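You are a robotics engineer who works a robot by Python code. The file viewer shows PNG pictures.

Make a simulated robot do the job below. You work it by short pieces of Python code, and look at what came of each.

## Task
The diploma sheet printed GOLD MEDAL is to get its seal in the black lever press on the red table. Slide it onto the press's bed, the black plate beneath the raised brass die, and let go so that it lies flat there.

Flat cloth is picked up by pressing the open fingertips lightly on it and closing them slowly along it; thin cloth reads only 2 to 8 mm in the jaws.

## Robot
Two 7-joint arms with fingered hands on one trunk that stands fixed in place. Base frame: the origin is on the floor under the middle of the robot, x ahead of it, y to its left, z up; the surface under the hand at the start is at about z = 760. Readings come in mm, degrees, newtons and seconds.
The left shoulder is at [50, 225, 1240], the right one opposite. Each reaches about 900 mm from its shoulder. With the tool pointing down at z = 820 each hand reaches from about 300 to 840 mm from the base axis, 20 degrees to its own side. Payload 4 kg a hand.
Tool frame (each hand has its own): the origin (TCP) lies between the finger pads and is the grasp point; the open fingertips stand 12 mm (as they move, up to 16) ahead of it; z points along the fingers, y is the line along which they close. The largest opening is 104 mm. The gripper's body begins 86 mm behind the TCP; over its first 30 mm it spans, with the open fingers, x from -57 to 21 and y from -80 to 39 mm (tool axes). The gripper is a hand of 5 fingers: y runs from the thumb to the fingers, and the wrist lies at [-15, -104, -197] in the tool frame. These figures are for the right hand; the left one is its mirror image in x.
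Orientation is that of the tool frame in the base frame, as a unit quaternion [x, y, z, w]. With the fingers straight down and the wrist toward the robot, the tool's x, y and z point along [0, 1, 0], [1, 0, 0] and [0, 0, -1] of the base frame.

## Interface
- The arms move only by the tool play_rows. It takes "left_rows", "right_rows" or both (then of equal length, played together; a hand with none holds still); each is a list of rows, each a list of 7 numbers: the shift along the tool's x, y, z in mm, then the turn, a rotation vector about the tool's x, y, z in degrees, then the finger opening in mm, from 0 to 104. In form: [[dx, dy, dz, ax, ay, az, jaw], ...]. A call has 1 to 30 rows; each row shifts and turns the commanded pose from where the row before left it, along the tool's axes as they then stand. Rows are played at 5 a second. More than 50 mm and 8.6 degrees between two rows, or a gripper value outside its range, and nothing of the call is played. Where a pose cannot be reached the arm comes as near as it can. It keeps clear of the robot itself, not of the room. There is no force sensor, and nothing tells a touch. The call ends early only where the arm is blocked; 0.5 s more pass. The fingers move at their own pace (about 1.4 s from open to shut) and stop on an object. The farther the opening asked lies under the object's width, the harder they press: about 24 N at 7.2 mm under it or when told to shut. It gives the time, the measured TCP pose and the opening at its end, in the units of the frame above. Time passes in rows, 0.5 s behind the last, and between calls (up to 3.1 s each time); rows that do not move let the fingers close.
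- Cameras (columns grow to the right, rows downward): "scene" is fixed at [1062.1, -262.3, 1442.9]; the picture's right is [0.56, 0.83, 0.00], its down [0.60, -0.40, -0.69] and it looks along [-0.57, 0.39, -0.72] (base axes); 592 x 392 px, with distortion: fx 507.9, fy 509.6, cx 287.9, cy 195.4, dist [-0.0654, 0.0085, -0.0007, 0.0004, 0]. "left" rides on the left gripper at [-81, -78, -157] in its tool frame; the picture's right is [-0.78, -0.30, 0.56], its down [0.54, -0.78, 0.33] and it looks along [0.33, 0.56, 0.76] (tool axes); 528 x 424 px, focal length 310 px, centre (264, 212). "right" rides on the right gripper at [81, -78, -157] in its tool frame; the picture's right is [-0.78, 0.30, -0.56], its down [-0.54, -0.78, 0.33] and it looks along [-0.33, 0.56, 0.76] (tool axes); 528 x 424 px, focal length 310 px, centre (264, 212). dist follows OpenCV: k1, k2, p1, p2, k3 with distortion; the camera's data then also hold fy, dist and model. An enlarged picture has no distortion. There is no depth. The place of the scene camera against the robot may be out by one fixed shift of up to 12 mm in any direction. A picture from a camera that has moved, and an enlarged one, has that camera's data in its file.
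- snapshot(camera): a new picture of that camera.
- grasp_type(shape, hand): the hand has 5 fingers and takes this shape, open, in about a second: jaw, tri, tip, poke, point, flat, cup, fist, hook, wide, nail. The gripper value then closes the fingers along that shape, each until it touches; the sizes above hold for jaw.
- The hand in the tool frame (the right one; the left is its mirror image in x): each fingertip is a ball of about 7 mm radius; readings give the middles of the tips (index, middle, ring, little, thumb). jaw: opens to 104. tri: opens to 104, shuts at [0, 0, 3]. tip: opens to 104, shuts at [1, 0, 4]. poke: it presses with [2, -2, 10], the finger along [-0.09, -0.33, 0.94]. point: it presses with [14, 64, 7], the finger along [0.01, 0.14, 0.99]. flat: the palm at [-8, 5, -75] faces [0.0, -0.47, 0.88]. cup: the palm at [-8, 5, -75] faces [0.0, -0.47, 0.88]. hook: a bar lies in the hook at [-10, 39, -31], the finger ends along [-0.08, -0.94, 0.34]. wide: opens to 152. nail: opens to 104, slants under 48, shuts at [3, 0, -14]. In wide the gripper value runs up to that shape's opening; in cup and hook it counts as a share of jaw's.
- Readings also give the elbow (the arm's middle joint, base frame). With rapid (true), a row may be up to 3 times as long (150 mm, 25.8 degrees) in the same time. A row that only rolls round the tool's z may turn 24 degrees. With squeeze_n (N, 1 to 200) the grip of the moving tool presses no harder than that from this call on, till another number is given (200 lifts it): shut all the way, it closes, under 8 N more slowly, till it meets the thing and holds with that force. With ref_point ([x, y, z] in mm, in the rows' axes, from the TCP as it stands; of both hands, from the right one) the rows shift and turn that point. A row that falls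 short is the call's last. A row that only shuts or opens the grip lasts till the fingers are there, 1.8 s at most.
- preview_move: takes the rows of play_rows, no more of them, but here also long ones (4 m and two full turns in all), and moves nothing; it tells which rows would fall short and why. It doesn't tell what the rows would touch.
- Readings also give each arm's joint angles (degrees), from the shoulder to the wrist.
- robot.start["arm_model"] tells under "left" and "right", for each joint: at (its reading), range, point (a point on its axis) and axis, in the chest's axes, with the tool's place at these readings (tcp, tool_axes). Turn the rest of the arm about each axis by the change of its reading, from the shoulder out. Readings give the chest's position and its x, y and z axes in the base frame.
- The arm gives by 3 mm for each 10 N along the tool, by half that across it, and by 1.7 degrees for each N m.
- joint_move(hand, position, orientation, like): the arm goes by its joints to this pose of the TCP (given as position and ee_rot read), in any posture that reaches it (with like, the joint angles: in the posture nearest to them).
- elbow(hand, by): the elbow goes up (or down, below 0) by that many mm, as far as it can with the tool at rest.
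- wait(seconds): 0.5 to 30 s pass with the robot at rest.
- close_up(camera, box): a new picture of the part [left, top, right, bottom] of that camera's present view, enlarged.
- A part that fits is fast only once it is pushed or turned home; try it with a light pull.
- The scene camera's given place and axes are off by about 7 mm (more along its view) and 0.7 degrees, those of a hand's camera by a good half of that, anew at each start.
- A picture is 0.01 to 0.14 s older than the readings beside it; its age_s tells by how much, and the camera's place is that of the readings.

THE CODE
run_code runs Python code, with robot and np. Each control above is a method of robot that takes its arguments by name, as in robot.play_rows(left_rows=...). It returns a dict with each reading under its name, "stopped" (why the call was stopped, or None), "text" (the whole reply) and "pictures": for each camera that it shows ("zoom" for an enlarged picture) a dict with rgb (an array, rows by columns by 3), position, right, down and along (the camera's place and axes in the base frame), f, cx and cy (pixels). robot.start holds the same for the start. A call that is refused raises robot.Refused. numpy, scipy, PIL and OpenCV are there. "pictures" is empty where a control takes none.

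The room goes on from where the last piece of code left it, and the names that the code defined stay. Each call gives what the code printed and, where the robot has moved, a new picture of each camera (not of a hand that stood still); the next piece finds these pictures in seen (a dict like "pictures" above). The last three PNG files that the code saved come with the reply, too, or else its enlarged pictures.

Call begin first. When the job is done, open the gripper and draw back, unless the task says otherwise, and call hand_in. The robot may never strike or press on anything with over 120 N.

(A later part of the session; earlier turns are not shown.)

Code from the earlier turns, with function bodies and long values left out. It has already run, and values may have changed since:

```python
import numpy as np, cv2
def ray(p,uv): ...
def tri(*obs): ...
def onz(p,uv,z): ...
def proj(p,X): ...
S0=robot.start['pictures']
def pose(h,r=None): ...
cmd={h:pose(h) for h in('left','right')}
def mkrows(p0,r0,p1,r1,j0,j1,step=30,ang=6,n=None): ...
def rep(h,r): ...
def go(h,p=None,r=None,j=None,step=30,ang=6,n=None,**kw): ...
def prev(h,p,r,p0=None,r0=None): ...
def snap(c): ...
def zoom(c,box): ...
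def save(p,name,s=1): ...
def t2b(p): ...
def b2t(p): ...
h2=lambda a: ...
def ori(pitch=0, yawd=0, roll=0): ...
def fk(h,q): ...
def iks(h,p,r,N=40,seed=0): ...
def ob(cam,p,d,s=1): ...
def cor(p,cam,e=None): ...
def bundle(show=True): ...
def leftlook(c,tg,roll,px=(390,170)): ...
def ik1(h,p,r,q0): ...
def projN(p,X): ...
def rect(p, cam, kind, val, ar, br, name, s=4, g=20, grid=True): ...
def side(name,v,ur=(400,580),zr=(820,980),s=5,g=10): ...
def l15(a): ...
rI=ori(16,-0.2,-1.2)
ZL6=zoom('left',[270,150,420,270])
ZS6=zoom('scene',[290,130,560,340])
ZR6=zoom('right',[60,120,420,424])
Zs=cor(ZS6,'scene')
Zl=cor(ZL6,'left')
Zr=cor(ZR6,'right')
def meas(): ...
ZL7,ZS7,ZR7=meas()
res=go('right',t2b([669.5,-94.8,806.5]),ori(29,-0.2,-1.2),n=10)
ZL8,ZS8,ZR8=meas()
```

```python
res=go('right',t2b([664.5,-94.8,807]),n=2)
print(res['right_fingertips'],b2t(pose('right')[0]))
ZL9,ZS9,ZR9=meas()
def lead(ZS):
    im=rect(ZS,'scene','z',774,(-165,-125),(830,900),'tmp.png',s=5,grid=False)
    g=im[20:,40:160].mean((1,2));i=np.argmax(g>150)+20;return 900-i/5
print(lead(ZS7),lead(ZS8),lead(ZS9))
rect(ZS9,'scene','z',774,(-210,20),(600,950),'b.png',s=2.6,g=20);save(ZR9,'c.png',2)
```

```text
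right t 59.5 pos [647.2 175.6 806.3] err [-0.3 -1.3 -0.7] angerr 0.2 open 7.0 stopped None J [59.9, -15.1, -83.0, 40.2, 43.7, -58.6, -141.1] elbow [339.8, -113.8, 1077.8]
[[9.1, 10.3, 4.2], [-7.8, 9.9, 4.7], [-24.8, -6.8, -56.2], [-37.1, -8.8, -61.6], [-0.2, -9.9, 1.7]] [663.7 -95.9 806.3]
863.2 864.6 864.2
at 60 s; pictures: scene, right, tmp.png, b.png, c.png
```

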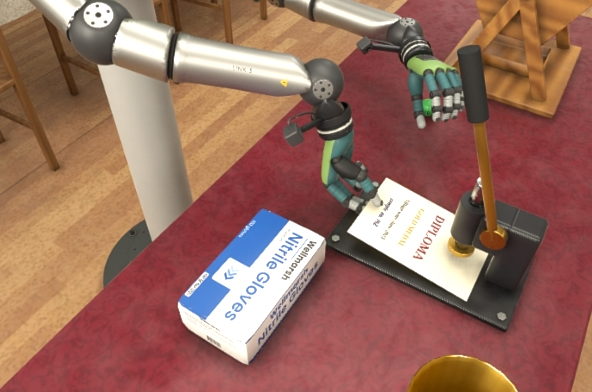

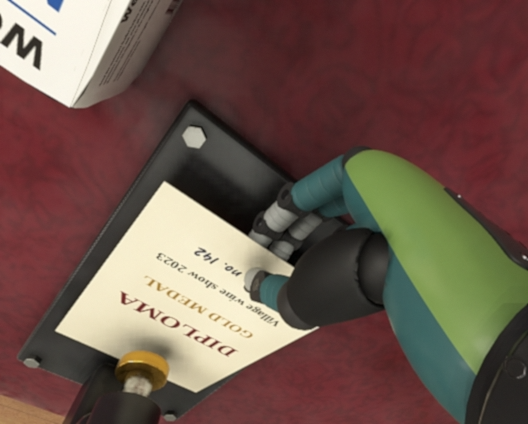

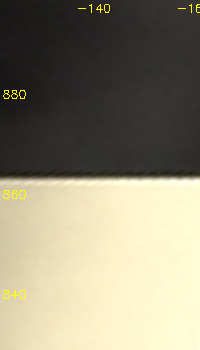

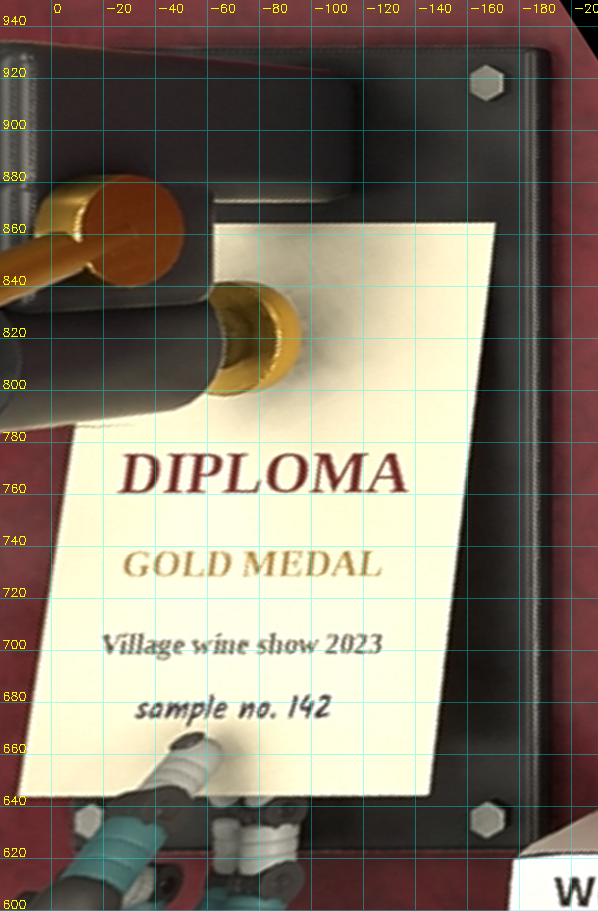

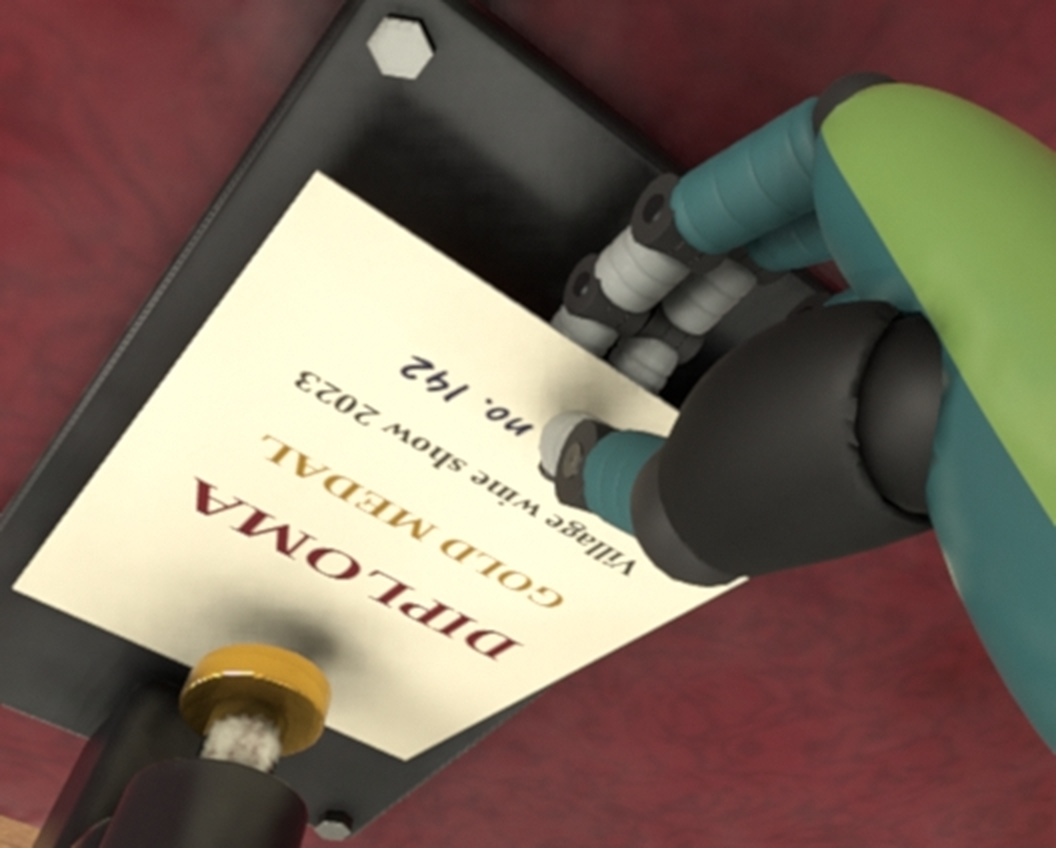

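```python
for uu in (659,654,649,643,635):
    res=go('right',t2b([uu,-94.8,807]),n=4)
    ZS=zoom('scene',[290,130,560,340]);l=lead(ZS);print(b2t(pose('right')[0]),'lead',l)
    if l<859: break
ZL9,ZS9,ZR9=meas()
rect(ZS9,'scene','z',774,(-210,20),(600,950),'b.png',s=2.6,g=20);save(ZR9,'c.png',2)
side('a.png',-20,ur=(600,920),zr=(750,850),s=3.3);
```

```text
right t 60.6 pos [641.6 173.4 806.3] err [-0.8 -1.3 -0.7] angerr 0.2 open 7.0 stopped None J [59.6, -13.9, -83.3, 42.8, 43.1, -59.5, -139.8] elbow [338.4, -122.6, 1073.3]
[657.7 -95.7 806.3] lead 863.0
right t 61.9 pos [636.4 171.5 805.2] err [-1.5 -1.2 -1.8] angerr 0.2 open 7.0 stopped None J [59.3, -12.8, -83.6, 45.1, 42.5, -60.2, -138.5] elbow [338.6, -127.3, 1069.8]
[652.2 -95.3 805.2] lead 862.4
right t 63.0 pos [631.9 169.2 808.6] err [-1.4 -1.5  1.6] angerr 0.3 open 7.0 stopped None J [59.1, -11.7, -83.8, 47.7, 42.0, -61.1, -137.4] elbow [343.1, -131.6, 1068.3]
[647.1 -95.7 808.6] lead 864.6
right t 64.1 pos [626.5 168.2 806.7] err [-1.3 -0.2 -0.3] angerr 0.2 open 7.0 stopped None J [58.8, -10.8, -84.1, 49.6, 41.5, -61.6, -136.3] elbow [340.1, -142.0, 1062.6]
[641.8 -94.4 806.7] lead 865.6
right t 65.2 pos [621.3 163.8 806.1] err [ 0.9 -1.4 -0.9] angerr 0.2 open 7.0 stopped None J [58.4, -9.3, -84.4, 52.8, 40.8, -62.7, -134.8] elbow [340.7, -149.7, 1063.8]
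[635.3 -96.4 806.1] lead 865.6
at 65 s; pictures: scene, right, b.png, c.png, a.png
```

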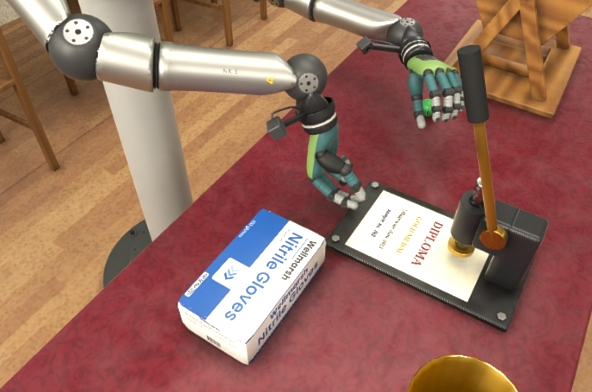

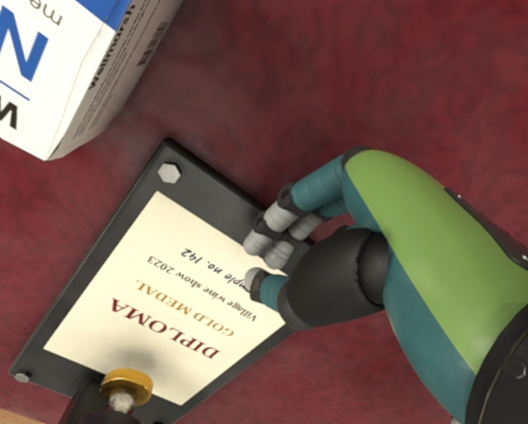

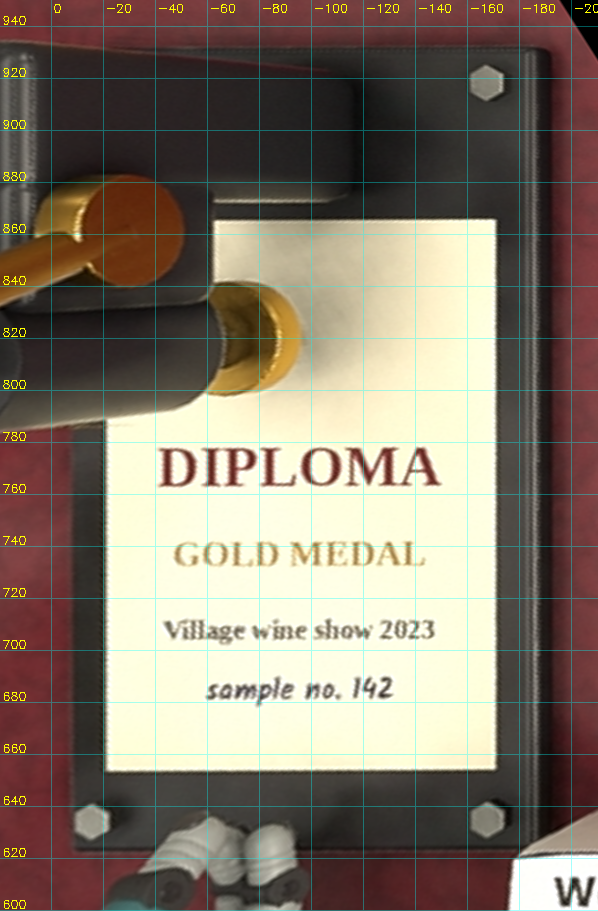

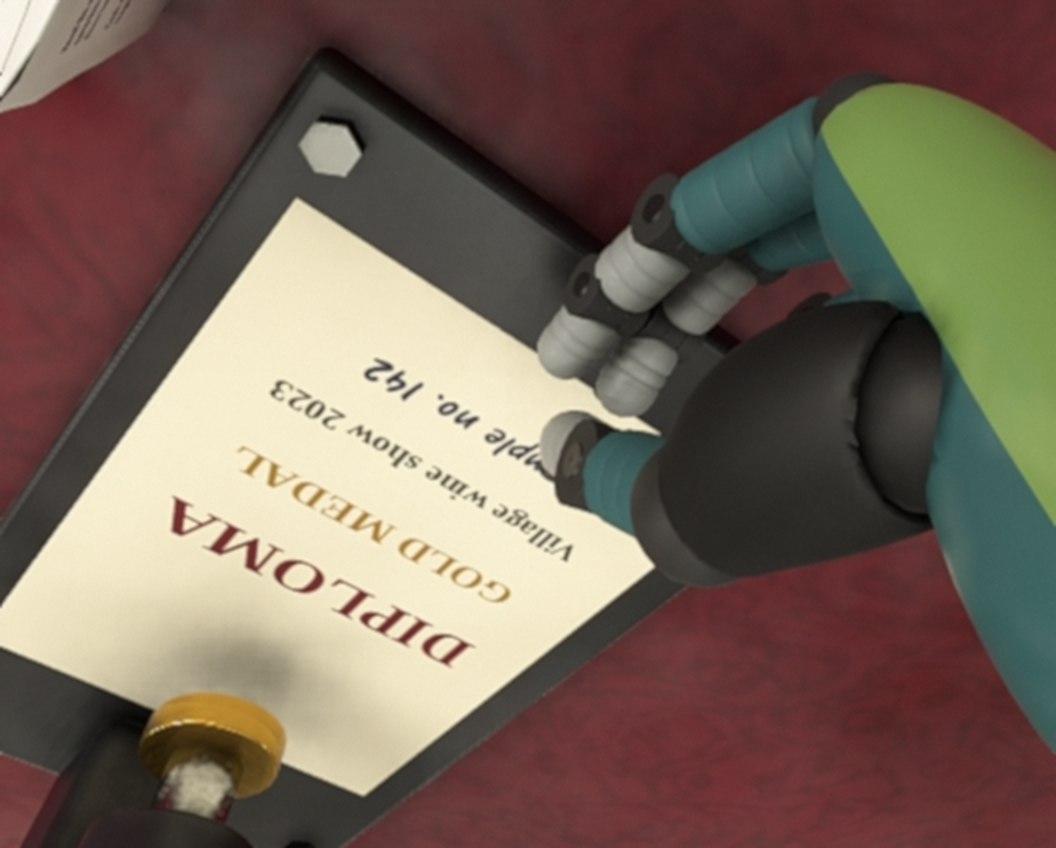

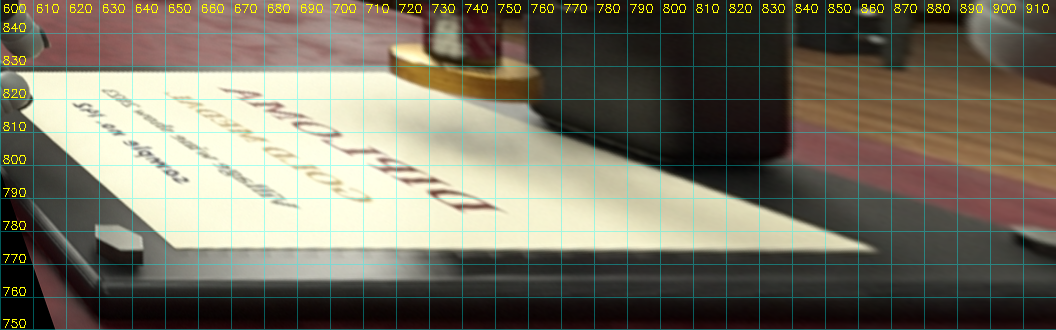

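```python
go('right',t2b([580,-100,850]),ori(20),step=12,ang=2)
go('right',t2b([470,-200,970]),ori(10),step=25)
go('right',j=104,n=4,squeeze_n=200)
pl=cmd['left'][0]
go('left',pl+t2b([-60,-10,120]),step=20)
go('left',j=104,n=3)
res=robot.wait(seconds=1.5)
ZS=zoom('scene',[160,130,570,380]);print('lead',lead(ZS));save(ZS,'a.png',2)
Sn=snap('scene');save(np.hstack([S0['scene']['rgb'],Sn['rgb']]),'b.png')
rect(ZS,'scene','z',774,(-210,20),(600,950),'c.png',s=2.6,g=20);
```

```text
right t 66.9 pos [572.1 136.1 848.6] err [ 0.1 -2.5 -1.4] angerr 0.4 open 7.0 stopped None J [57.4, 3.6, -87.4, 81.0, 29.5, -67.5, -118.5] elbow [346.4, -227.6, 1052.8]
right t 68.9 pos [512.4   0.3 968.6] err [ 1.6 -2.8 -1.4] angerr 0.1 open 7.0 stopped None J [60.7, 30.5, -84.7, 122.0, 24.1, -77.3, -111.6] elbow [319.8, -386.8, 1090.2]
right t 76.0 pos [512.4   0.5 968.2] err [ 1.6 -2.6 -1.8] angerr 0.1 open 96.2 stopped None J [60.7, 30.5, -84.8, 121.9, 24.0, -77.3, -111.5] elbow [322.2, -383.2, 1092.3]
left t 77.9 pos [516.9 342.  965.9] err [-0.1 -1.3 -2.7] angerr 0.2 open 57.8 stopped None J [-13.8, 35.5, 16.6, 111.4, 92.6, -30.4, -46.8] elbow [2.1, 433.5, 961.6]
left t 79.8 pos [516.9 342.1 965.7] err [-0.1 -1.2 -2.9] angerr 0.2 open 101.1 stopped None J [-13.8, 35.5, 16.6, 111.3, 92.7, -30.4, -47.0] elbow [2.1, 433.5, 961.6]
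lead 865.4
at 82 s; pictures: scene, right, left, a.png, b.png, c.png
```

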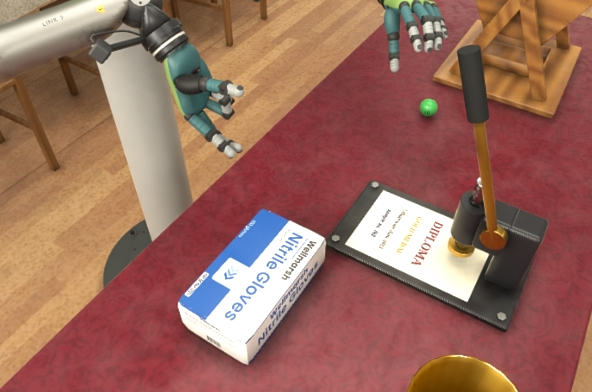

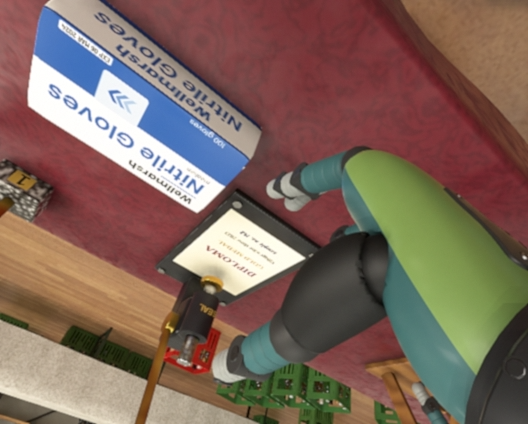

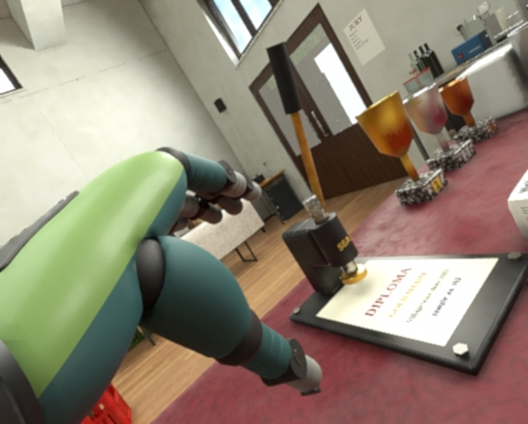

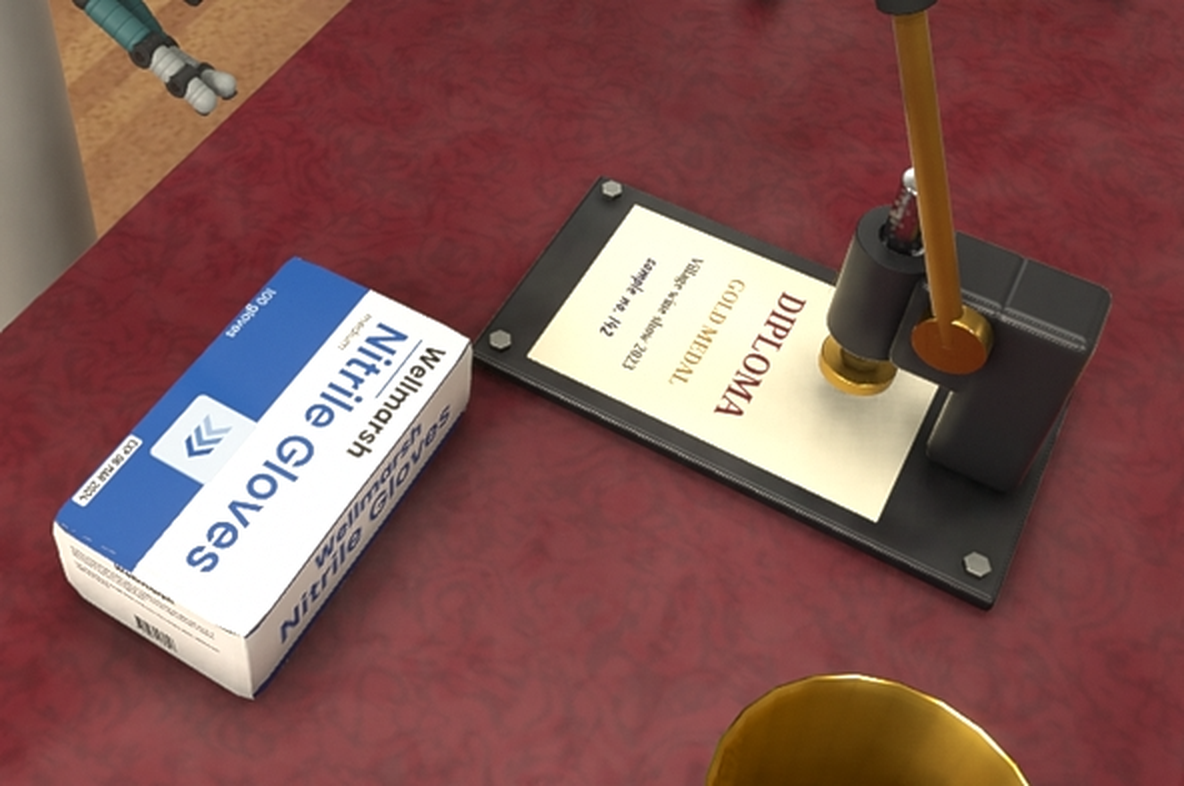

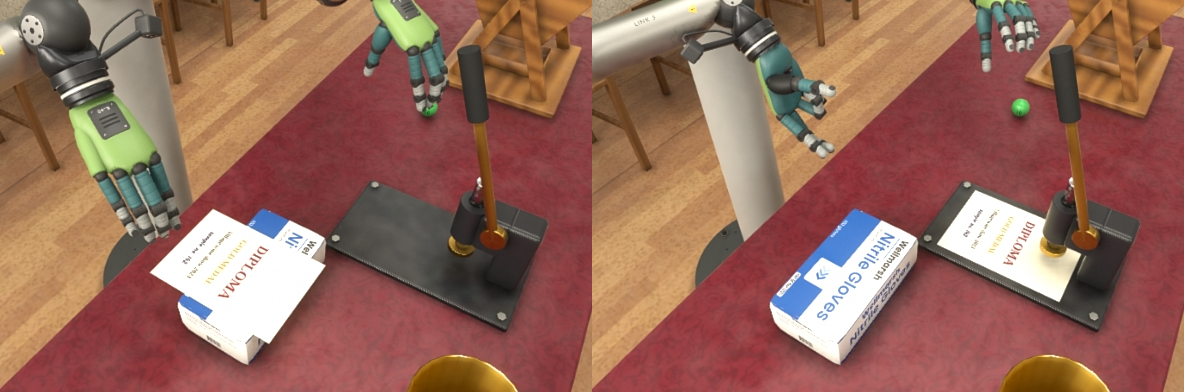

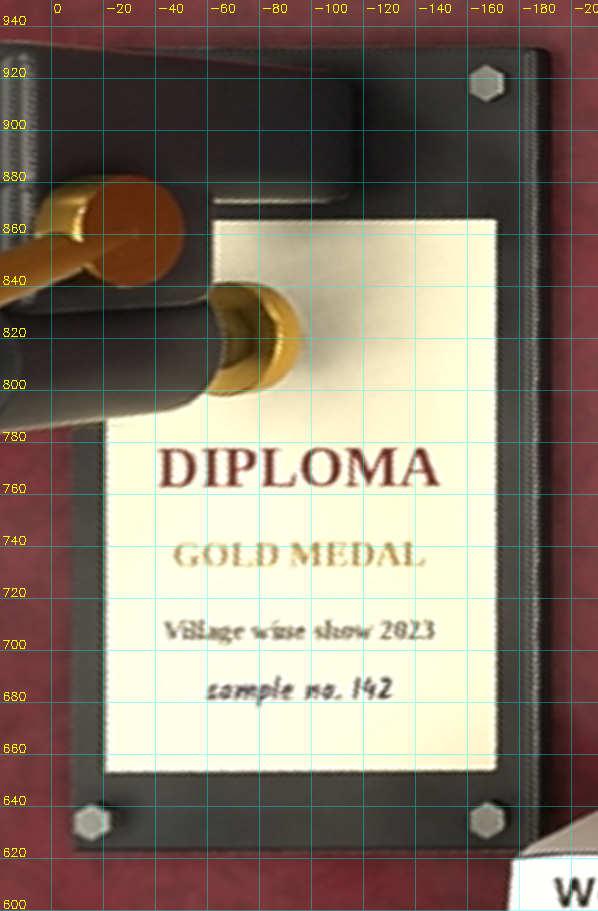

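Request:
hand_in()

```text
Handed in.
```

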